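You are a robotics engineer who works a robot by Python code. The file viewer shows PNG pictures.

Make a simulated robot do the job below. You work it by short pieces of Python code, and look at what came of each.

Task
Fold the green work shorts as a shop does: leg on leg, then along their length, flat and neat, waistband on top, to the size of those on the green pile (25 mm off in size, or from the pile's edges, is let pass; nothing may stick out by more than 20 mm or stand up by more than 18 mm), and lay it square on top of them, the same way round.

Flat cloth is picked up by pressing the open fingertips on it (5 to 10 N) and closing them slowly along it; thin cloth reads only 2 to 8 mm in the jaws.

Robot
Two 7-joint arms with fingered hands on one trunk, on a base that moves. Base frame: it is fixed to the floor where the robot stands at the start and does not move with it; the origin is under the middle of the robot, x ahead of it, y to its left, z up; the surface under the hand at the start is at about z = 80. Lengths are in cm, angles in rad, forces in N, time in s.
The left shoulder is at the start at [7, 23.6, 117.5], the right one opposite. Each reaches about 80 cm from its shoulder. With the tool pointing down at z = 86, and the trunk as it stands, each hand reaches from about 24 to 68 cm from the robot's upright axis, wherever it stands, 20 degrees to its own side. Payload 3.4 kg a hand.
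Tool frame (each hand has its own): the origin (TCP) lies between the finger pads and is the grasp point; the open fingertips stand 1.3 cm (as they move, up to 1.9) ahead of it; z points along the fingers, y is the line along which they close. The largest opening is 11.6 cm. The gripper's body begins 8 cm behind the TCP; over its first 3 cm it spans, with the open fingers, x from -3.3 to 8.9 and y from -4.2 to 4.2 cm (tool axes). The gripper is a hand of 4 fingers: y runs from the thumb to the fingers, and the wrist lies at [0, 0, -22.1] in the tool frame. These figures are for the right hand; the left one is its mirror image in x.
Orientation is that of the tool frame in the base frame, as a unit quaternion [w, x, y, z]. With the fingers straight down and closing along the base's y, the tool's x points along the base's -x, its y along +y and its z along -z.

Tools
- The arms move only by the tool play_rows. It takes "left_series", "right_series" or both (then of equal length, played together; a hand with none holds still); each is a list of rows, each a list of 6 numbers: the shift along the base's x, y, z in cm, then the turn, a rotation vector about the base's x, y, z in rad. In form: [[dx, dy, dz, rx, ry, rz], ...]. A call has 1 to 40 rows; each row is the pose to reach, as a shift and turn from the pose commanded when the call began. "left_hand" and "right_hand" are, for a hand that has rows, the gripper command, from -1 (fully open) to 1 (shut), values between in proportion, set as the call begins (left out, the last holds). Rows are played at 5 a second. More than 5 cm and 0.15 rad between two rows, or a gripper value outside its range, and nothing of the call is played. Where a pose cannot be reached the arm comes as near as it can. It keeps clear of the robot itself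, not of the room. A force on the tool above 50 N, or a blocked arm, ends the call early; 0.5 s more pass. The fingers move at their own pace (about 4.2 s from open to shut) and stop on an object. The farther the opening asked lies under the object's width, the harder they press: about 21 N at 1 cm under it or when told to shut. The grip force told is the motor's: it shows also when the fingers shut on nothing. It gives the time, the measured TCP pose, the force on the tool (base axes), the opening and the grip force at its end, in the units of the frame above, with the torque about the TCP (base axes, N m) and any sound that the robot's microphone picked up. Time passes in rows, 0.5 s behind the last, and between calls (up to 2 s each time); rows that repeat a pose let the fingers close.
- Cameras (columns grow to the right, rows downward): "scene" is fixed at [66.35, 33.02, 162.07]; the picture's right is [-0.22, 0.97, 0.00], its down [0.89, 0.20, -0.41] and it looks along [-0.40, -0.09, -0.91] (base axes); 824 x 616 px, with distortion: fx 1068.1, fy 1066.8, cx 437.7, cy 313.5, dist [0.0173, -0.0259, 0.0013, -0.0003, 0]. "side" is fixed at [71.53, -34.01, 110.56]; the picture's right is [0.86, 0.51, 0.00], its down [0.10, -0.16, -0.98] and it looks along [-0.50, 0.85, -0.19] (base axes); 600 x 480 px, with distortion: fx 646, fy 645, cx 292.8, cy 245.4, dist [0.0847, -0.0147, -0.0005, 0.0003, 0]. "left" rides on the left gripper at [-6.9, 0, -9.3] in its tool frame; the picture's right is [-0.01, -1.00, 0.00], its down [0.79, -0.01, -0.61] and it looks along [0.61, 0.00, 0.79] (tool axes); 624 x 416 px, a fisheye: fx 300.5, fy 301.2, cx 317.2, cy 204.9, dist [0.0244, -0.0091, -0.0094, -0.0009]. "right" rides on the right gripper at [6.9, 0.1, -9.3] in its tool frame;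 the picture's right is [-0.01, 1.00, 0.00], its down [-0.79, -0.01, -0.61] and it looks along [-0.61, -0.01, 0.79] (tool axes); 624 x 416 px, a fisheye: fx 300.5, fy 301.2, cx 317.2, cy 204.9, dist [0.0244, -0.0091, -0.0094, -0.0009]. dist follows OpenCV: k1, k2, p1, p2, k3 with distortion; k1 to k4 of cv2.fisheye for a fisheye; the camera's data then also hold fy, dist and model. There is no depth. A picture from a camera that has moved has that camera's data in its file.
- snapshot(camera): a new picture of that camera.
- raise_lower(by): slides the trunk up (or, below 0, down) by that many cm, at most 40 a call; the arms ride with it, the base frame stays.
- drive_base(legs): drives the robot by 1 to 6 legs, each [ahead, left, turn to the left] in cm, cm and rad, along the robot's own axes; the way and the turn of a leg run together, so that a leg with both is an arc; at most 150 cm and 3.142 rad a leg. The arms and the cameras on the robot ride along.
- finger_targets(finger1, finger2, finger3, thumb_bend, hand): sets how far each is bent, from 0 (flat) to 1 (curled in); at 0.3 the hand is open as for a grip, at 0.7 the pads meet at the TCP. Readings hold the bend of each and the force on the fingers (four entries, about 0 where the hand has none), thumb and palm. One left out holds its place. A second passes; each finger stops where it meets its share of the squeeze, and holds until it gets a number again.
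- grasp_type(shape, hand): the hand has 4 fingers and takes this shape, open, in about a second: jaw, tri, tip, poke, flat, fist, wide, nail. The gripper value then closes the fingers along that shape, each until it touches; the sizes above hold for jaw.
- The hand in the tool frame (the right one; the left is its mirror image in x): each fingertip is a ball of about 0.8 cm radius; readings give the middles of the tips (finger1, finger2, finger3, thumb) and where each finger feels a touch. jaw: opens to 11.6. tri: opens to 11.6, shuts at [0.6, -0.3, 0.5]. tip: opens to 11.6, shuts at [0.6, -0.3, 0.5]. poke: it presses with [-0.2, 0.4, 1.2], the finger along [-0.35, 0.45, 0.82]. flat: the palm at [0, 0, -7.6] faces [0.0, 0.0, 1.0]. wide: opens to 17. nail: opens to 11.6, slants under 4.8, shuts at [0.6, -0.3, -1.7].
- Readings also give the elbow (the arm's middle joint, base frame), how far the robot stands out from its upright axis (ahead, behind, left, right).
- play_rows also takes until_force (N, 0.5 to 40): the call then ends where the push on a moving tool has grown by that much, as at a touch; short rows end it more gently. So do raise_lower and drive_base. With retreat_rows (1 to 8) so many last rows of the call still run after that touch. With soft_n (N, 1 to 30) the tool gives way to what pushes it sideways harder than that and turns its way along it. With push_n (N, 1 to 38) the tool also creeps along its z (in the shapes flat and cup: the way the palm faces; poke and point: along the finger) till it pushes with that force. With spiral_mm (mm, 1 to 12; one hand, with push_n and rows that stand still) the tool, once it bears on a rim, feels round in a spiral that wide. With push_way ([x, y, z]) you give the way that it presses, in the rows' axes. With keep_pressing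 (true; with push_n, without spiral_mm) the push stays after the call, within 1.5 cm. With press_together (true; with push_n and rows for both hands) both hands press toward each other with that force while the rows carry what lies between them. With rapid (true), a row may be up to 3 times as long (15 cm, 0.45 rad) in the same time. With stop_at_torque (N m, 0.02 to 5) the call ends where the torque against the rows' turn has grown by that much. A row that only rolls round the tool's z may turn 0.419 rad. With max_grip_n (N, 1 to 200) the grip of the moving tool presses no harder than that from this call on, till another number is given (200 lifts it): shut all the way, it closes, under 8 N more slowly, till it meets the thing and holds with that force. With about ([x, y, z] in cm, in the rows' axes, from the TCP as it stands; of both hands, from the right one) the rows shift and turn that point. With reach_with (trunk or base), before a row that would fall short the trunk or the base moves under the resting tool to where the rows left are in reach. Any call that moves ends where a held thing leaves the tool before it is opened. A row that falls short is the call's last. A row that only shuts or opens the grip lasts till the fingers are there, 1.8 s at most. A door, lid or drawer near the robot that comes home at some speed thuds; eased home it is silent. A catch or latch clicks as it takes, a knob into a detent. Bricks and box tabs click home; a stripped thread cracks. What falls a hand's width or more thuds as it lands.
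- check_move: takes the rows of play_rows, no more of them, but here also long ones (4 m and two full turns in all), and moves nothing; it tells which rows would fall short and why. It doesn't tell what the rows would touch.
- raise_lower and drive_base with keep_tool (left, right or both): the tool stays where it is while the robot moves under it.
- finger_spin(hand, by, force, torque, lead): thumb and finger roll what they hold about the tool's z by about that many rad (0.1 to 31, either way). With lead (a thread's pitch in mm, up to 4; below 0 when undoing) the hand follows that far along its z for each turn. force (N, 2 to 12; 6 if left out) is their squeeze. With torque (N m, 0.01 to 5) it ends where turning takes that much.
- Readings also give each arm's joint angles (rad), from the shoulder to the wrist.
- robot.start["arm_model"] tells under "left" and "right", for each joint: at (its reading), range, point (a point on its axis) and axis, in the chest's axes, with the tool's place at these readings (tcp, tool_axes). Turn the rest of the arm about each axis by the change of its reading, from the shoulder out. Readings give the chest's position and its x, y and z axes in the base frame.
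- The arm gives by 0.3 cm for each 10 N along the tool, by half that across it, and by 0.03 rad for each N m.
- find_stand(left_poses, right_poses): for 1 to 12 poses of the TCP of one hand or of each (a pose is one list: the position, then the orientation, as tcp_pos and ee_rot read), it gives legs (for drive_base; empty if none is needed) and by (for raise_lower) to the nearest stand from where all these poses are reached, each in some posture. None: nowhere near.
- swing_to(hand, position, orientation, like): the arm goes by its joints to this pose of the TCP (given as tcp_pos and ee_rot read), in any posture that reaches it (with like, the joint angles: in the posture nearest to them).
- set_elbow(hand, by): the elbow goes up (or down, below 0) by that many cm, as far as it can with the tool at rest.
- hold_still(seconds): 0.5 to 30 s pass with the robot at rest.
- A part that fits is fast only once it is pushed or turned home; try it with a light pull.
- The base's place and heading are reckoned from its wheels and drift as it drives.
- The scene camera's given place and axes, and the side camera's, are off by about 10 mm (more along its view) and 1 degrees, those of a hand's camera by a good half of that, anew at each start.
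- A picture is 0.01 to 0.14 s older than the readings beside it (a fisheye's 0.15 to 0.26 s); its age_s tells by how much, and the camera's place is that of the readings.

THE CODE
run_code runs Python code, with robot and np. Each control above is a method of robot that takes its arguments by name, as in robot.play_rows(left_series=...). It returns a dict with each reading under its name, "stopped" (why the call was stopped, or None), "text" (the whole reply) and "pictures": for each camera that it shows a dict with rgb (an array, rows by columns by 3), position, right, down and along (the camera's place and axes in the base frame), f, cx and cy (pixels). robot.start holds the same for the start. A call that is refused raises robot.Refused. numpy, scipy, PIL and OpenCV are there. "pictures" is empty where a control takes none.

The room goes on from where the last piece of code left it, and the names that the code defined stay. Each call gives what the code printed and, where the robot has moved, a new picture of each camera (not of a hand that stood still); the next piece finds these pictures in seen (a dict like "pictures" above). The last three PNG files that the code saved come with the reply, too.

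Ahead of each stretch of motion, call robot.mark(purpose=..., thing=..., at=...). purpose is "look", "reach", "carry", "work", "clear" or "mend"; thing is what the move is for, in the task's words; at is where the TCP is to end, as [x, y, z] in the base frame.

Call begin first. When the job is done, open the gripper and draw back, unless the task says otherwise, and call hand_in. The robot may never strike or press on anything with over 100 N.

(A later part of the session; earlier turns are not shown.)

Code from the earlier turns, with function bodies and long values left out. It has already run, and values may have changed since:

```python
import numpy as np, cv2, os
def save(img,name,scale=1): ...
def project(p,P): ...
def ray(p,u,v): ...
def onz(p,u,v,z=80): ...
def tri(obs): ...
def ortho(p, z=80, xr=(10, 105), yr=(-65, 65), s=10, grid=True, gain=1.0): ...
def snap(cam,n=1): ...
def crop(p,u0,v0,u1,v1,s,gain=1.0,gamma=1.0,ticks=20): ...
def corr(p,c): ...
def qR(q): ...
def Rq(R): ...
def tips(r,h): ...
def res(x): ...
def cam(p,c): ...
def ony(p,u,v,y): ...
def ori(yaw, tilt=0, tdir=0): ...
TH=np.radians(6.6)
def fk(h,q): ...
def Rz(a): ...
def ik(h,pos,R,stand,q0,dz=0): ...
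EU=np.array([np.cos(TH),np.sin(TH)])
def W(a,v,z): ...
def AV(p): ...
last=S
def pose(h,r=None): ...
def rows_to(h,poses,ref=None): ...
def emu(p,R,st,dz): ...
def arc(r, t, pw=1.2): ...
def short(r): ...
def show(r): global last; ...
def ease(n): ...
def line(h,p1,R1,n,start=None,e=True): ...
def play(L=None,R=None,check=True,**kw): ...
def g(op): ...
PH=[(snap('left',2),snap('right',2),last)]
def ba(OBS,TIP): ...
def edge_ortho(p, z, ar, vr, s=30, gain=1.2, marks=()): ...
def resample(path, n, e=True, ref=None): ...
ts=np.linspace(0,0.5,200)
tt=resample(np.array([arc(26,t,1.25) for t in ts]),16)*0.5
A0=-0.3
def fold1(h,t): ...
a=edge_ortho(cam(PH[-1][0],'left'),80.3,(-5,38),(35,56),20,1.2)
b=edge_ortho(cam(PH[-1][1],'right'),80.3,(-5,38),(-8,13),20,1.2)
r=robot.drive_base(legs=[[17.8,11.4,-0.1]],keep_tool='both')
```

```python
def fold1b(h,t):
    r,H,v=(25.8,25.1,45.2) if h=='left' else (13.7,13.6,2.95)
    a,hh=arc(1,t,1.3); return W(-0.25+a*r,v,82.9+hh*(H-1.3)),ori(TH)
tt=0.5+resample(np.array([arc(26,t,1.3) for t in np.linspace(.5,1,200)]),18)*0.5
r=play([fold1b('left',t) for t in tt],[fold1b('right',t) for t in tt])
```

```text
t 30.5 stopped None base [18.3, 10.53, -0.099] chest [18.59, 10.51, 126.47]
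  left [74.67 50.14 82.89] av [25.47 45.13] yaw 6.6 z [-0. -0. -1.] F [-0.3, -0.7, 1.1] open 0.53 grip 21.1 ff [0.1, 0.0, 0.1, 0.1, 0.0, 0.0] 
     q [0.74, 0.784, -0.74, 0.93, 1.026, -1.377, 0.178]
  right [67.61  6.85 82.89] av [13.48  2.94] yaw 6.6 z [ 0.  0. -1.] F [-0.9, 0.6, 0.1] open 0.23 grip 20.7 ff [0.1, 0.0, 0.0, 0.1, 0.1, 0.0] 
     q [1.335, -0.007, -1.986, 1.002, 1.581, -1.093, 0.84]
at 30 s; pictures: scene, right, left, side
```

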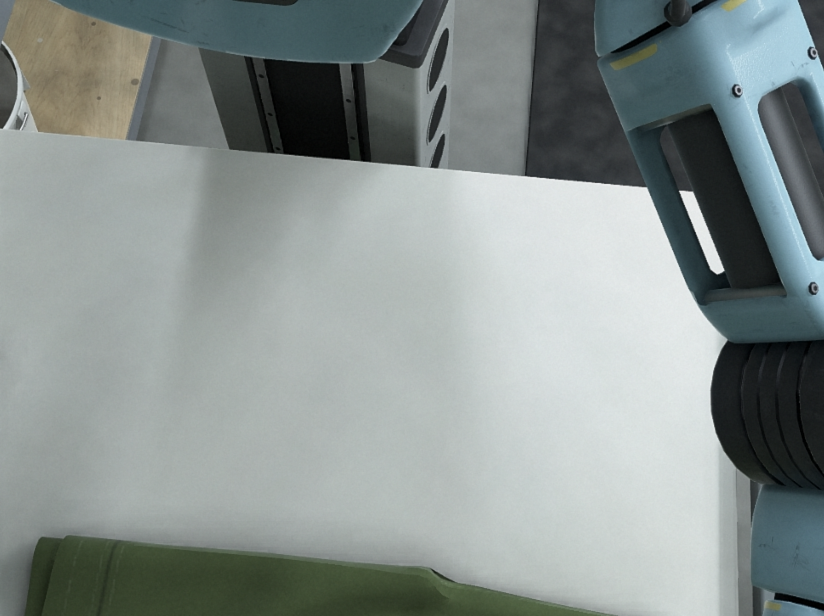

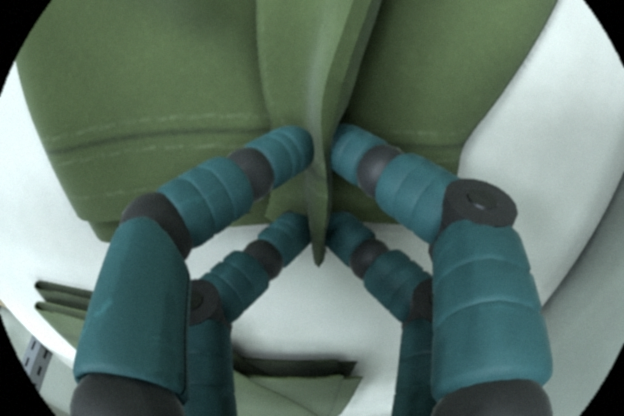

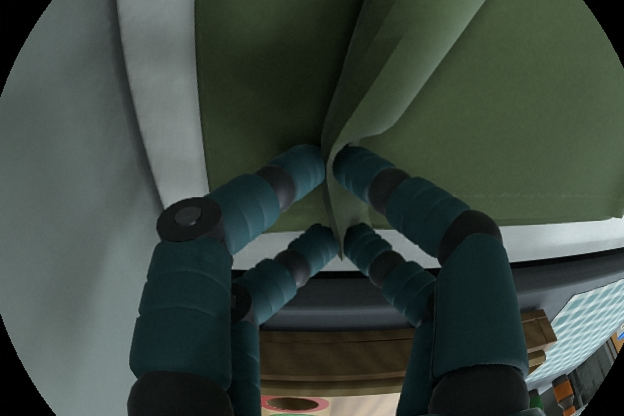

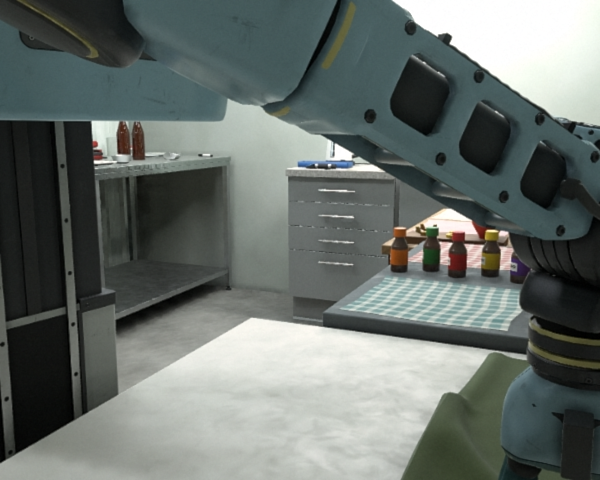

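```python
PH.append((snap('left',3),snap('right',3),last)); SC=snap('scene',2); SD=snap('side',2)
a=edge_ortho(cam(PH[-1][0],'left'),80.5,(-5,38),(35,56),20,1.4)
b=edge_ortho(cam(PH[-1][1],'right'),80.5,(-5,38),(-8,13),20,1.2)
save(np.hstack([a,b]),'c1.png')
save(edge_ortho(cam(SC,'scene'),81,(-8,10),(-5,55),22,1.5),'c2.png')
save(np.hstack([crop(SD,380,330,600,480,4,1.3)]),'c3.png')
```

```text
at 30 s; pictures: c1.png, c2.png, c3.png
```

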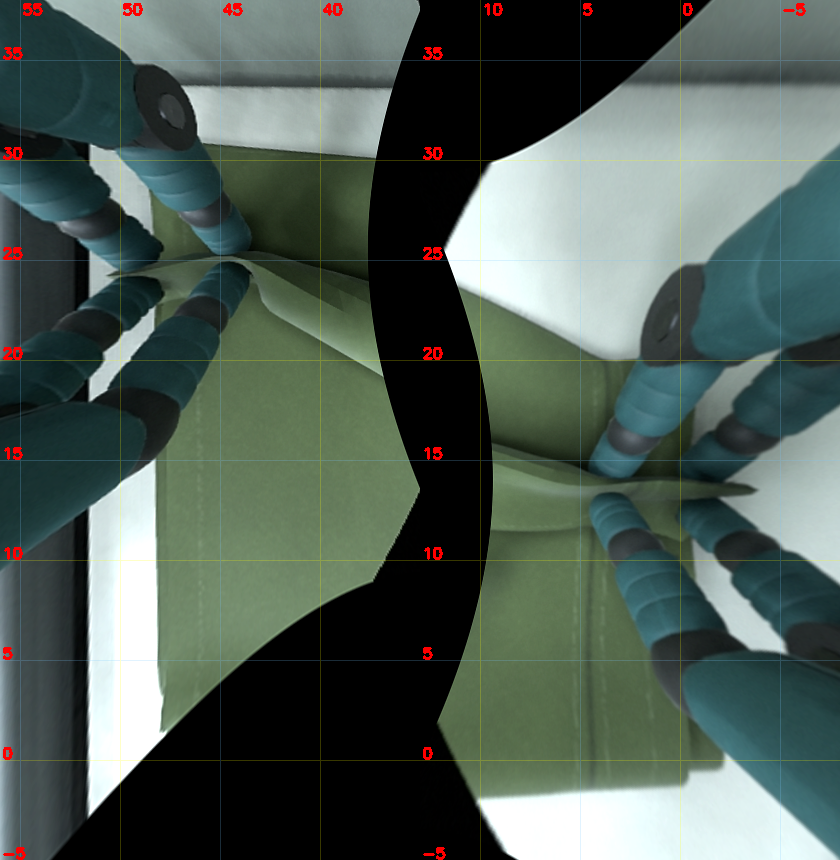

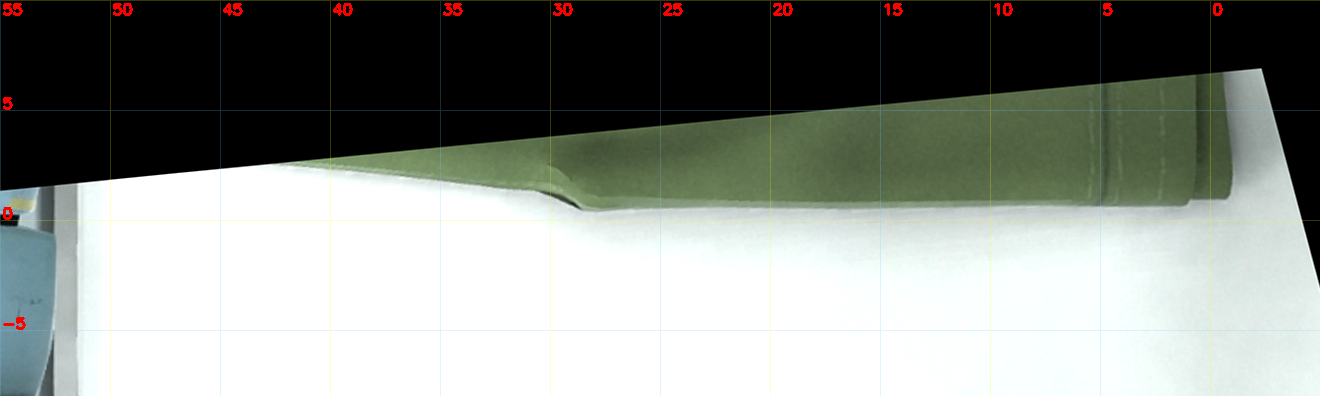

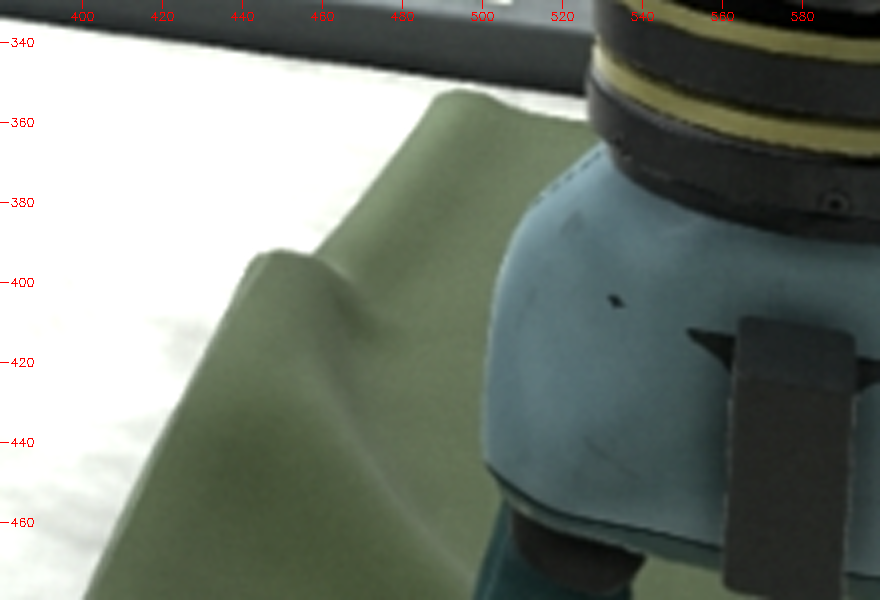

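```python
save(crop(PH[-1][1],0,60,330,330,4,gain=1.4),'c1.png')
save(crop(SC,0,500,200,616,7,gain=1.8),'c2.png')
save(crop(PH[-1][0],300,0,624,280,4,gain=1.6),'c3.png')
```

```text
at 30 s; pictures: c1.png, c2.png, c3.png
```

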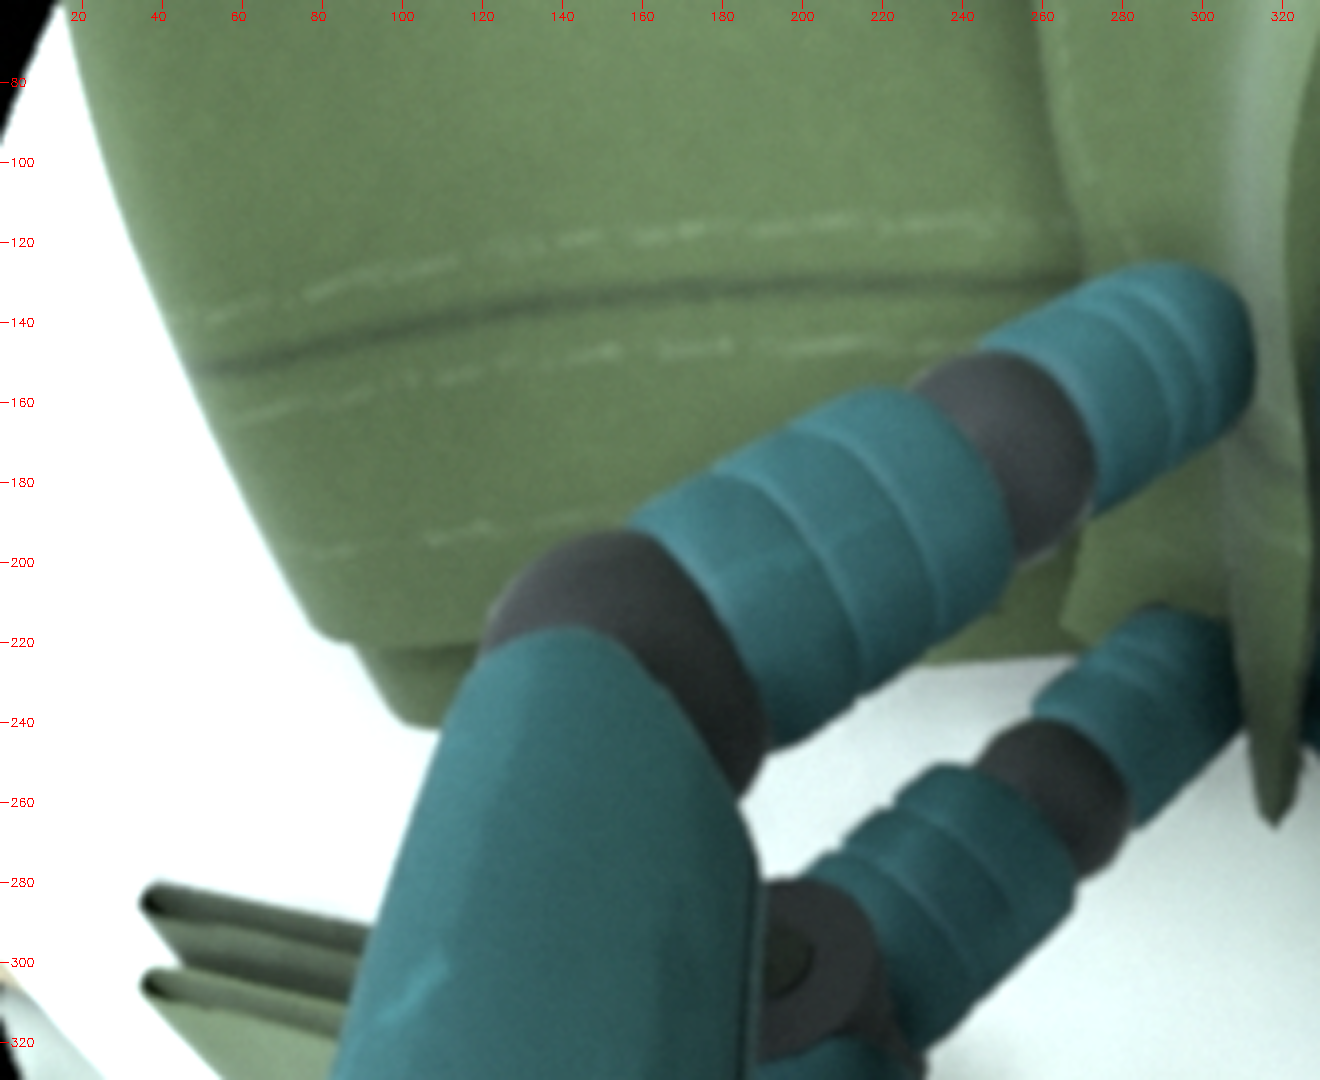

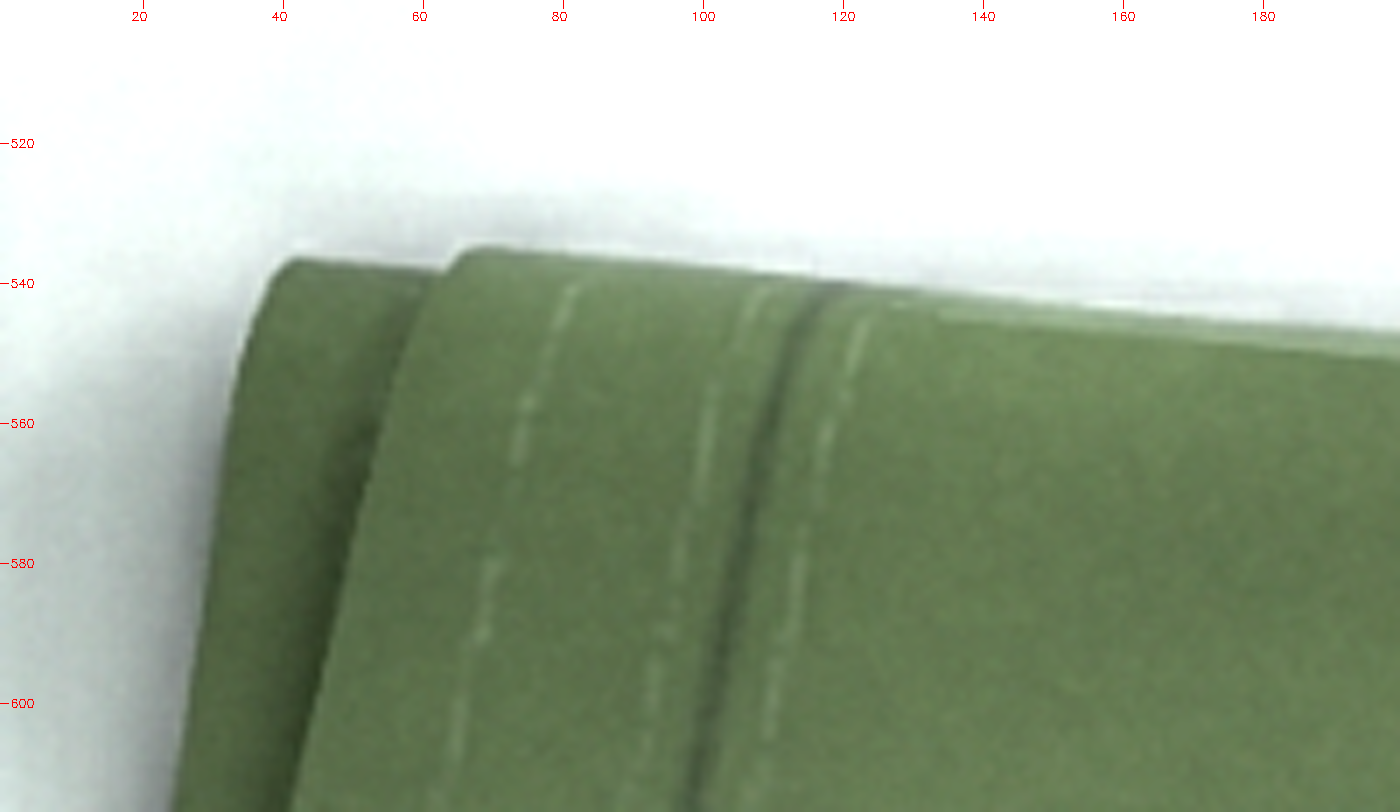

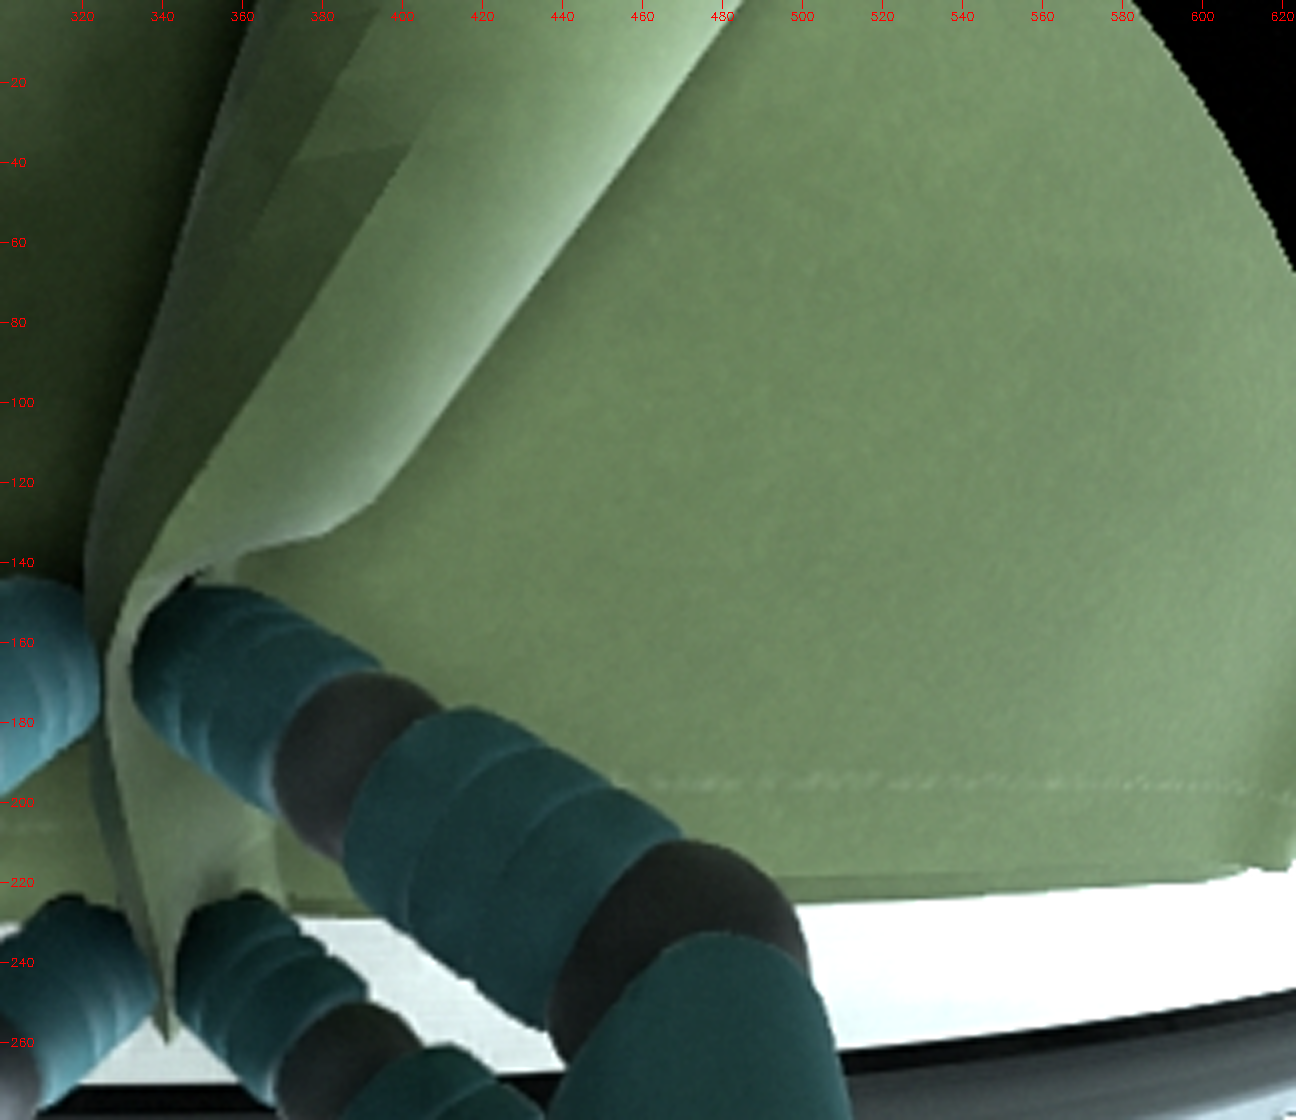

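```python
robot.mark(purpose='clear',thing='green work shorts',at=[float(x) for x in W(15.3,2.95,83.3)])
r=play(line('left',W(27.0,45.15,83.3),ori(TH),8),line('right',W(15.3,2.95,83.3),ori(TH),8),left_hand=g(4.0),right_hand=g(4.5))
```

```text
t 33.2 stopped None base [18.3, 10.53, -0.099] chest [18.64, 10.51, 126.47]
  left [76.2  50.36 83.3 ] av [27.01 45.17] yaw 6.6 z [ 0.  0. -1.] F [0.1, -0.2, 0.0] open 4.16 grip 0.1 ff [0.0, 0.0, 0.0, 0.0, 0.0, 0.0] 
     q [0.808, 0.733, -0.747, 0.82, 1.007, -1.37, 0.127]
  right [69.47  7.05 83.26] av [15.35  2.93] yaw 6.6 z [ 0.  0. -1.] F [-0.4, -0.7, -0.1] open 4.55 grip 0.0 ff [0.1, 0.0, 0.1, 0.0, 0.0, 0.0] 
     q [1.312, -0.063, -1.955, 0.86, 1.604, -1.122, 0.749]
at 33 s; pictures: scene, right, left, side
```

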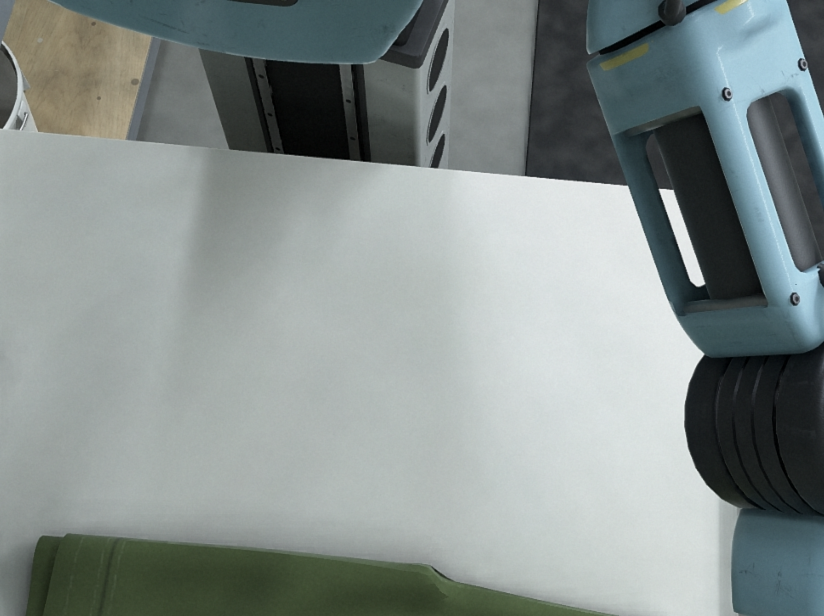

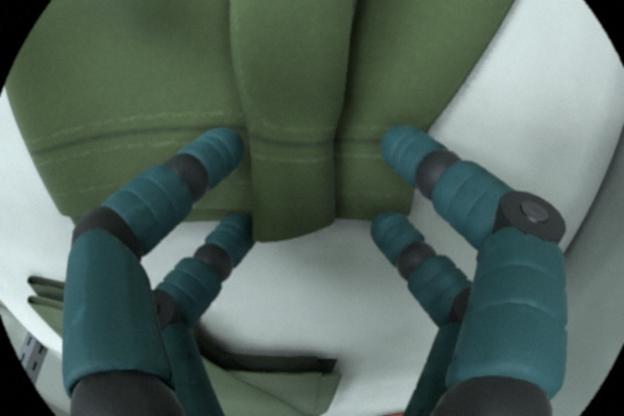

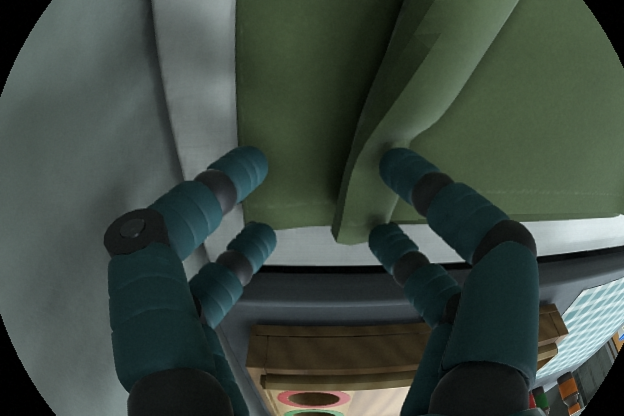

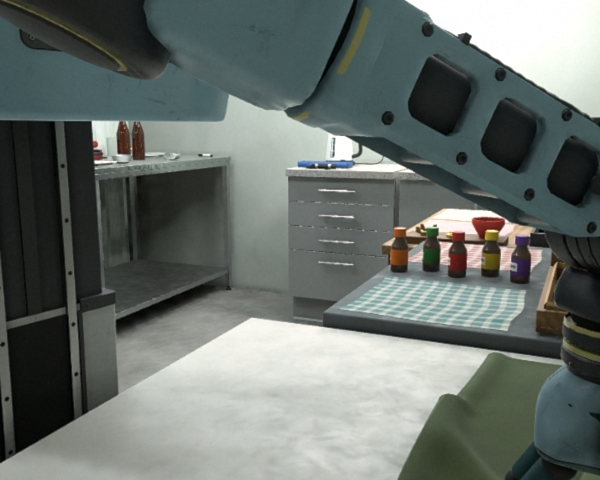

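```python
PH.append((snap('left',3),snap('right',3),last))
save(crop(PH[-1][1],150,0,450,280,4,gain=1.5),'c1.png')
save(crop(PH[-1][0],220,0,560,280,4,gain=1.9),'c2.png')
a=edge_ortho(cam(PH[-1][0],'left'),81.5,(15,38),(35,56),30,1.6,[AV(t) for t in tips(last,'left')])
b=edge_ortho(cam(PH[-1][1],'right'),81.5,(3,26),(-8,13),30,1.3,[AV(t) for t in tips(last,'right')])
save(np.hstack([a,b]),'c3.png')
```

```text
at 33 s; pictures: c1.png, c2.png, c3.png
```

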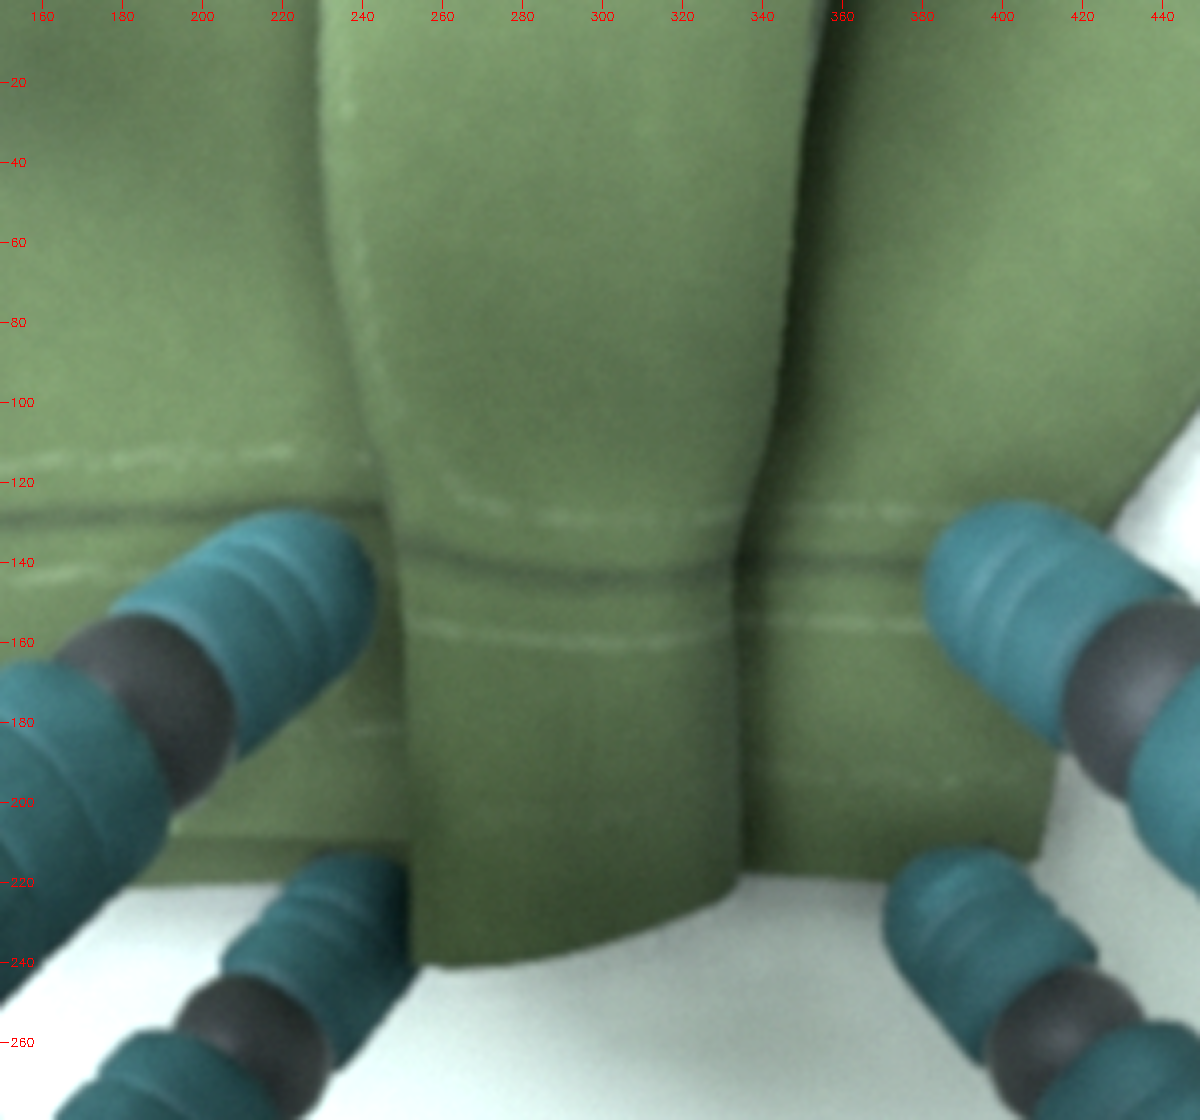

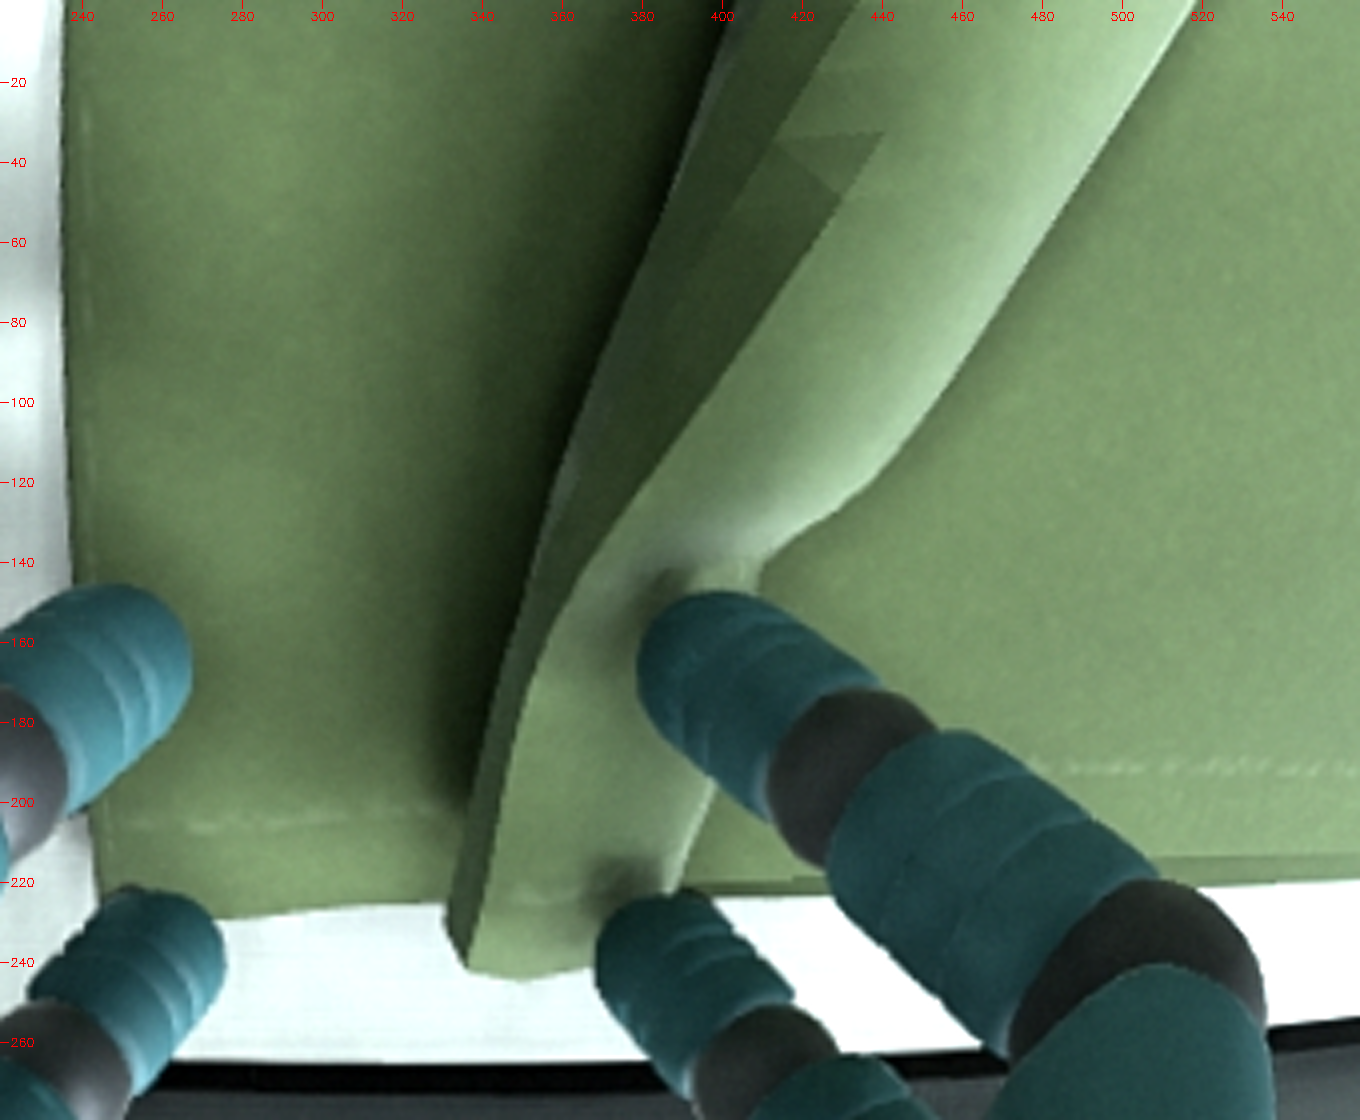

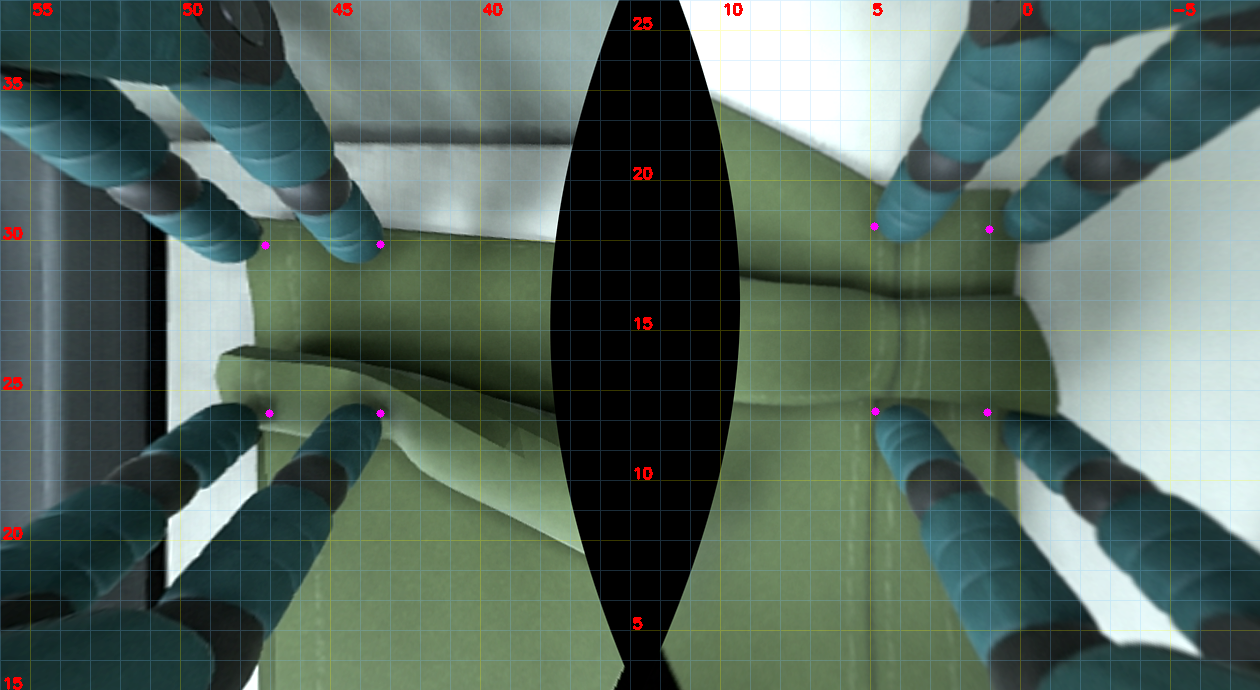

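```python
from scipy.interpolate import PchipInterpolator
def spline(keys,n,e=True):
    # keys: rows of [time, values...] ; returns n eased samples
    keys=np.array(keys,float); s=(0.5*ease(n)+0.5*np.arange(1,n+1)/n if e else np.arange(1,n+1)/n)*keys[-1,0]
    return PchipInterpolator(keys[:,0],keys[:,1:])(s)
def by_tip(a,v,z,tilt,half):
    R=ori(TH,tilt,TH); return W(a,v,z)-R@np.array([0,-half,0.5]),R
KL=[[0,24.2,45.17,82.8,0,2.85],[1,22.0,45.1,83.2,0.12,2.5],[2,21.2,44.8,82.0,0.3,2.3],[3.5,24.5,44.2,81.9,0.45,2.3],[5,28.3,43.6,82.0,0.5,2.3]]
KR=[[0,12.3,2.93,82.76,0,3.05],[1,11.6,3.0,82.5,0.1,2.7],[2,12.0,3.3,82.1,0.25,2.55],[3.5,15.5,4.0,82.1,0.4,2.55],[5,19.3,4.8,82.1,0.5,2.55]]
robot.mark(purpose='work',thing='green work shorts',at=[float(x) for x in by_tip(*KR[-1][1:])[0]])
Lp=[by_tip(*k) for k in spline(KL,22)]; Rp=[by_tip(*k) for k in spline(KR,22)]
print(max(AV(p)[0] for p,_ in Lp))
r=play(Lp,Rp,left_hand=g(3.0),right_hand=g(3.5))
```

```text
30.078727123045756
t 35.3 stopped stopped in row 8 (right hand): the held thing left the tool; the commanded pose is now the measured one base [18.3, 10.53, -0.099] chest [18.6, 10.51, 126.54]
  left [72.83 49.74 83.48] av [23.59 44.95] yaw 6.7 z [ 0.22  0.03 -0.98] F [0.4, -0.6, 0.1] open 2.99 grip 0.1 ff [0.0, 0.1, 0.1, 0.1, 0.0, 0.0] 
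     q [0.471, 1.025, -0.7, 1.382, 1.019, -1.138, 0.424]
  right [68.28  7.16 83.23] av [14.18  3.17] yaw 6.7 z [ 0.18  0.02 -0.98] F [0.3, -0.8, -0.6] open 3.47 grip 0.2 ff [0.0, 0.1, 0.0, 0.1, 0.0, 0.0] 
     q [1.405, 0.045, -2.077, 1.208, 1.405, -0.941, 1.084]
at 35 s; pictures: scene, right, left, side
```

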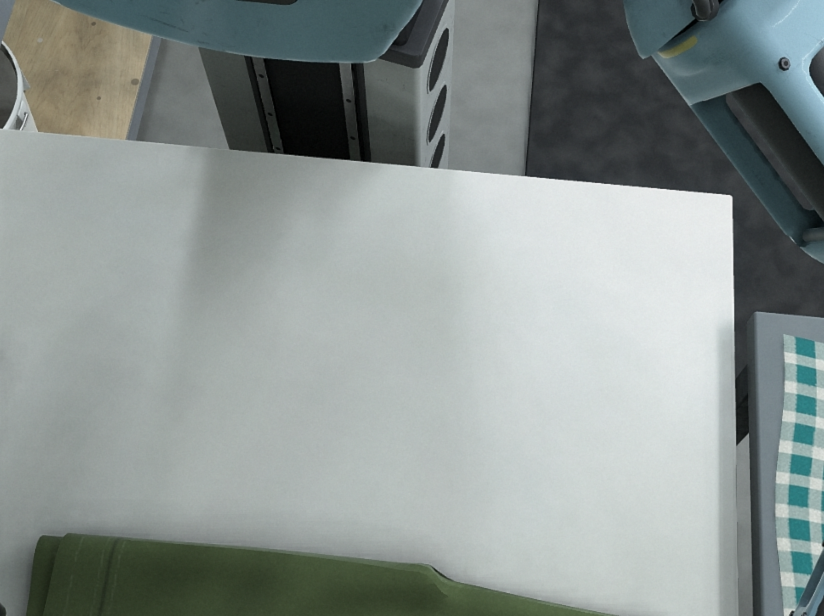

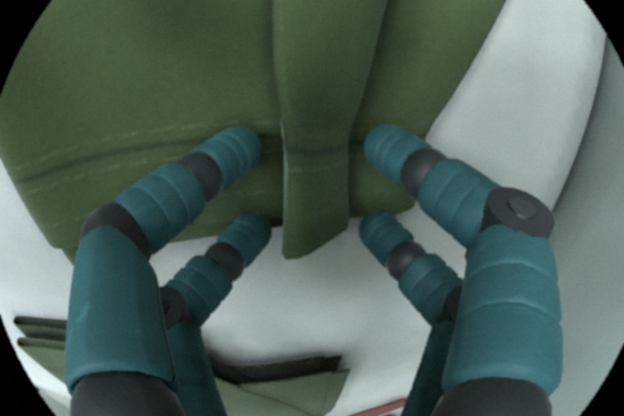

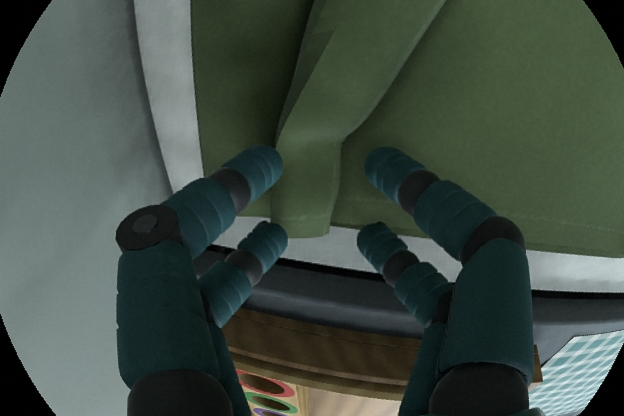

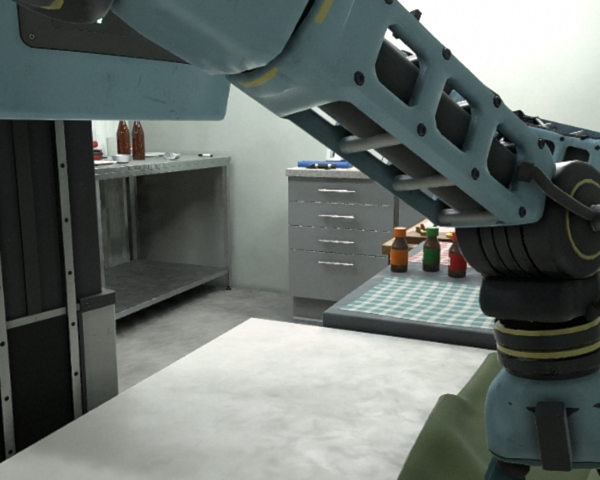

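```python
def neartip(h,half):
    p,R=pose(h); q=p+R@np.array([0,-half,0.5]); return [*AV(q),q[2],np.arccos(-R[2,2]),half]
KL=[[0]+neartip('left',2.3),[1,21.8,44.8,81.9,0.33,2.3],[2.5,24.8,44.2,81.9,0.45,2.3],[4,28.3,43.6,82.0,0.5,2.3]]
KR=[[0]+neartip('right',2.55),[1,12.5,3.4,82.1,0.28,2.55],[2.5,15.8,4.0,82.1,0.4,2.55],[4,19.3,4.8,82.1,0.5,2.55]]
print(KL[0],KR[0])
r=play([by_tip(*k) for k in spline(KL,15)],[by_tip(*k) for k in spline(KR,15)])
```

```text
[0, np.float64(21.45549389102754), np.float64(44.944120975745115), np.float64(82.49315265197157), np.float64(0.21858672957173736), 2.3] [0, np.float64(11.757907000077592), np.float64(3.1668094139699403), np.float64(82.28483607672426), np.float64(0.178653871562154), 2.55]
t 39.0 stopped None base [18.3, 10.53, -0.099] chest [18.6, 10.52, 126.62]
  left [79.42 49.18 83.58] av [30.07 43.63] yaw 6.8 z [ 0.47  0.05 -0.88] F [0.6, 0.0, 0.4] open 2.99 grip 0.0 ff [0.0, 0.2, 0.0, 0.0, 0.0, 0.0] 
     q [0.48, 0.93, -0.689, 1.297, 0.822, -0.874, 0.476]
  right [75.14  9.58 83.76] av [21.27  4.79] yaw 6.6 z [ 0.47  0.05 -0.88] F [-0.3, -1.0, -0.8] open 3.5 grip 0.0 ff [0.0, 0.1, 0.1, 0.0, 0.0, 0.1] 
     q [1.381, -0.058, -2.149, 1.08, 1.073, -0.766, 1.339]
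at 39 s; pictures: scene, right, left, side
```

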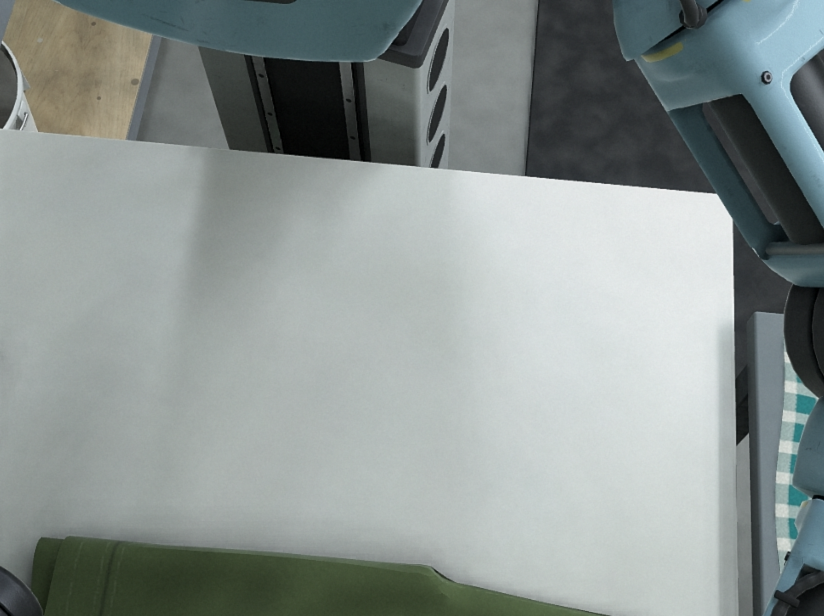

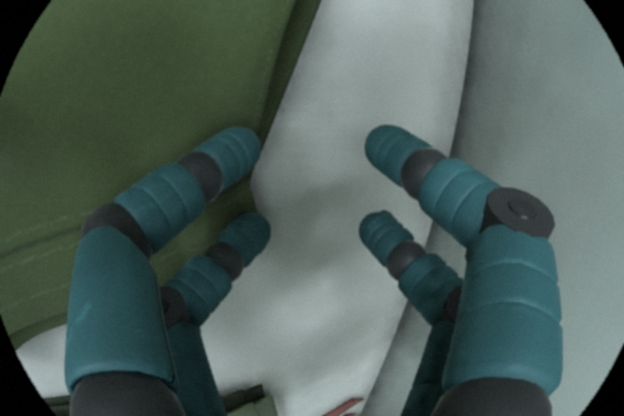

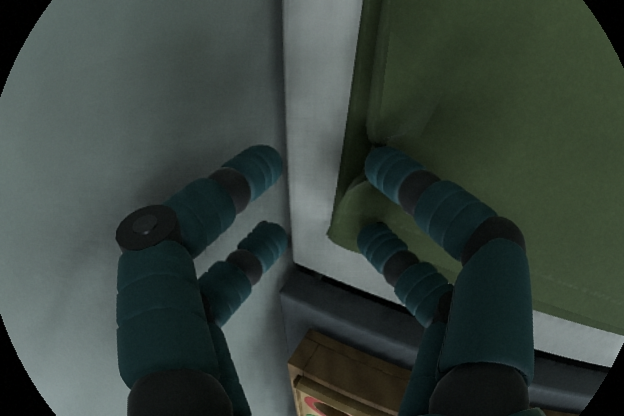

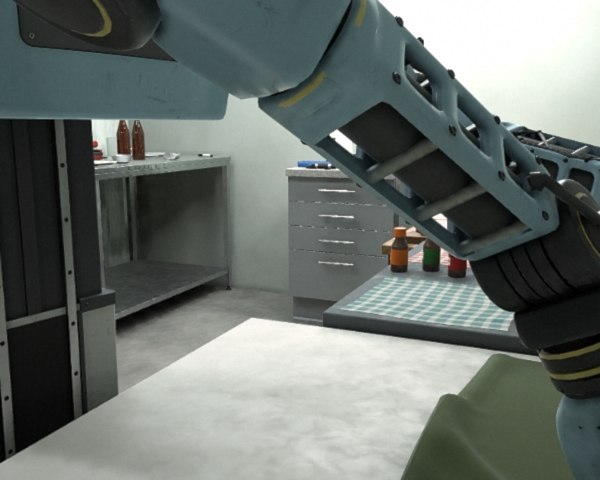

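```python
PH.append((snap('left',4),snap('right',3),last))
save(crop(PH[-1][0],280,0,560,300,4,gain=2.6),'c2.png')
a=edge_ortho(cam(PH[-1][0],'left'),80.8,(15,38),(33,54),30,2.0,[AV(t) for t in tips(last,'left')])
b=edge_ortho(cam(PH[-1][1],'right'),80.8,(6,29),(-6,15),30,1.6,[AV(t) for t in tips(last,'right')])
save(np.hstack([a,b]),'c3.png')
```

```text
at 39 s; pictures: c2.png, c3.png
```

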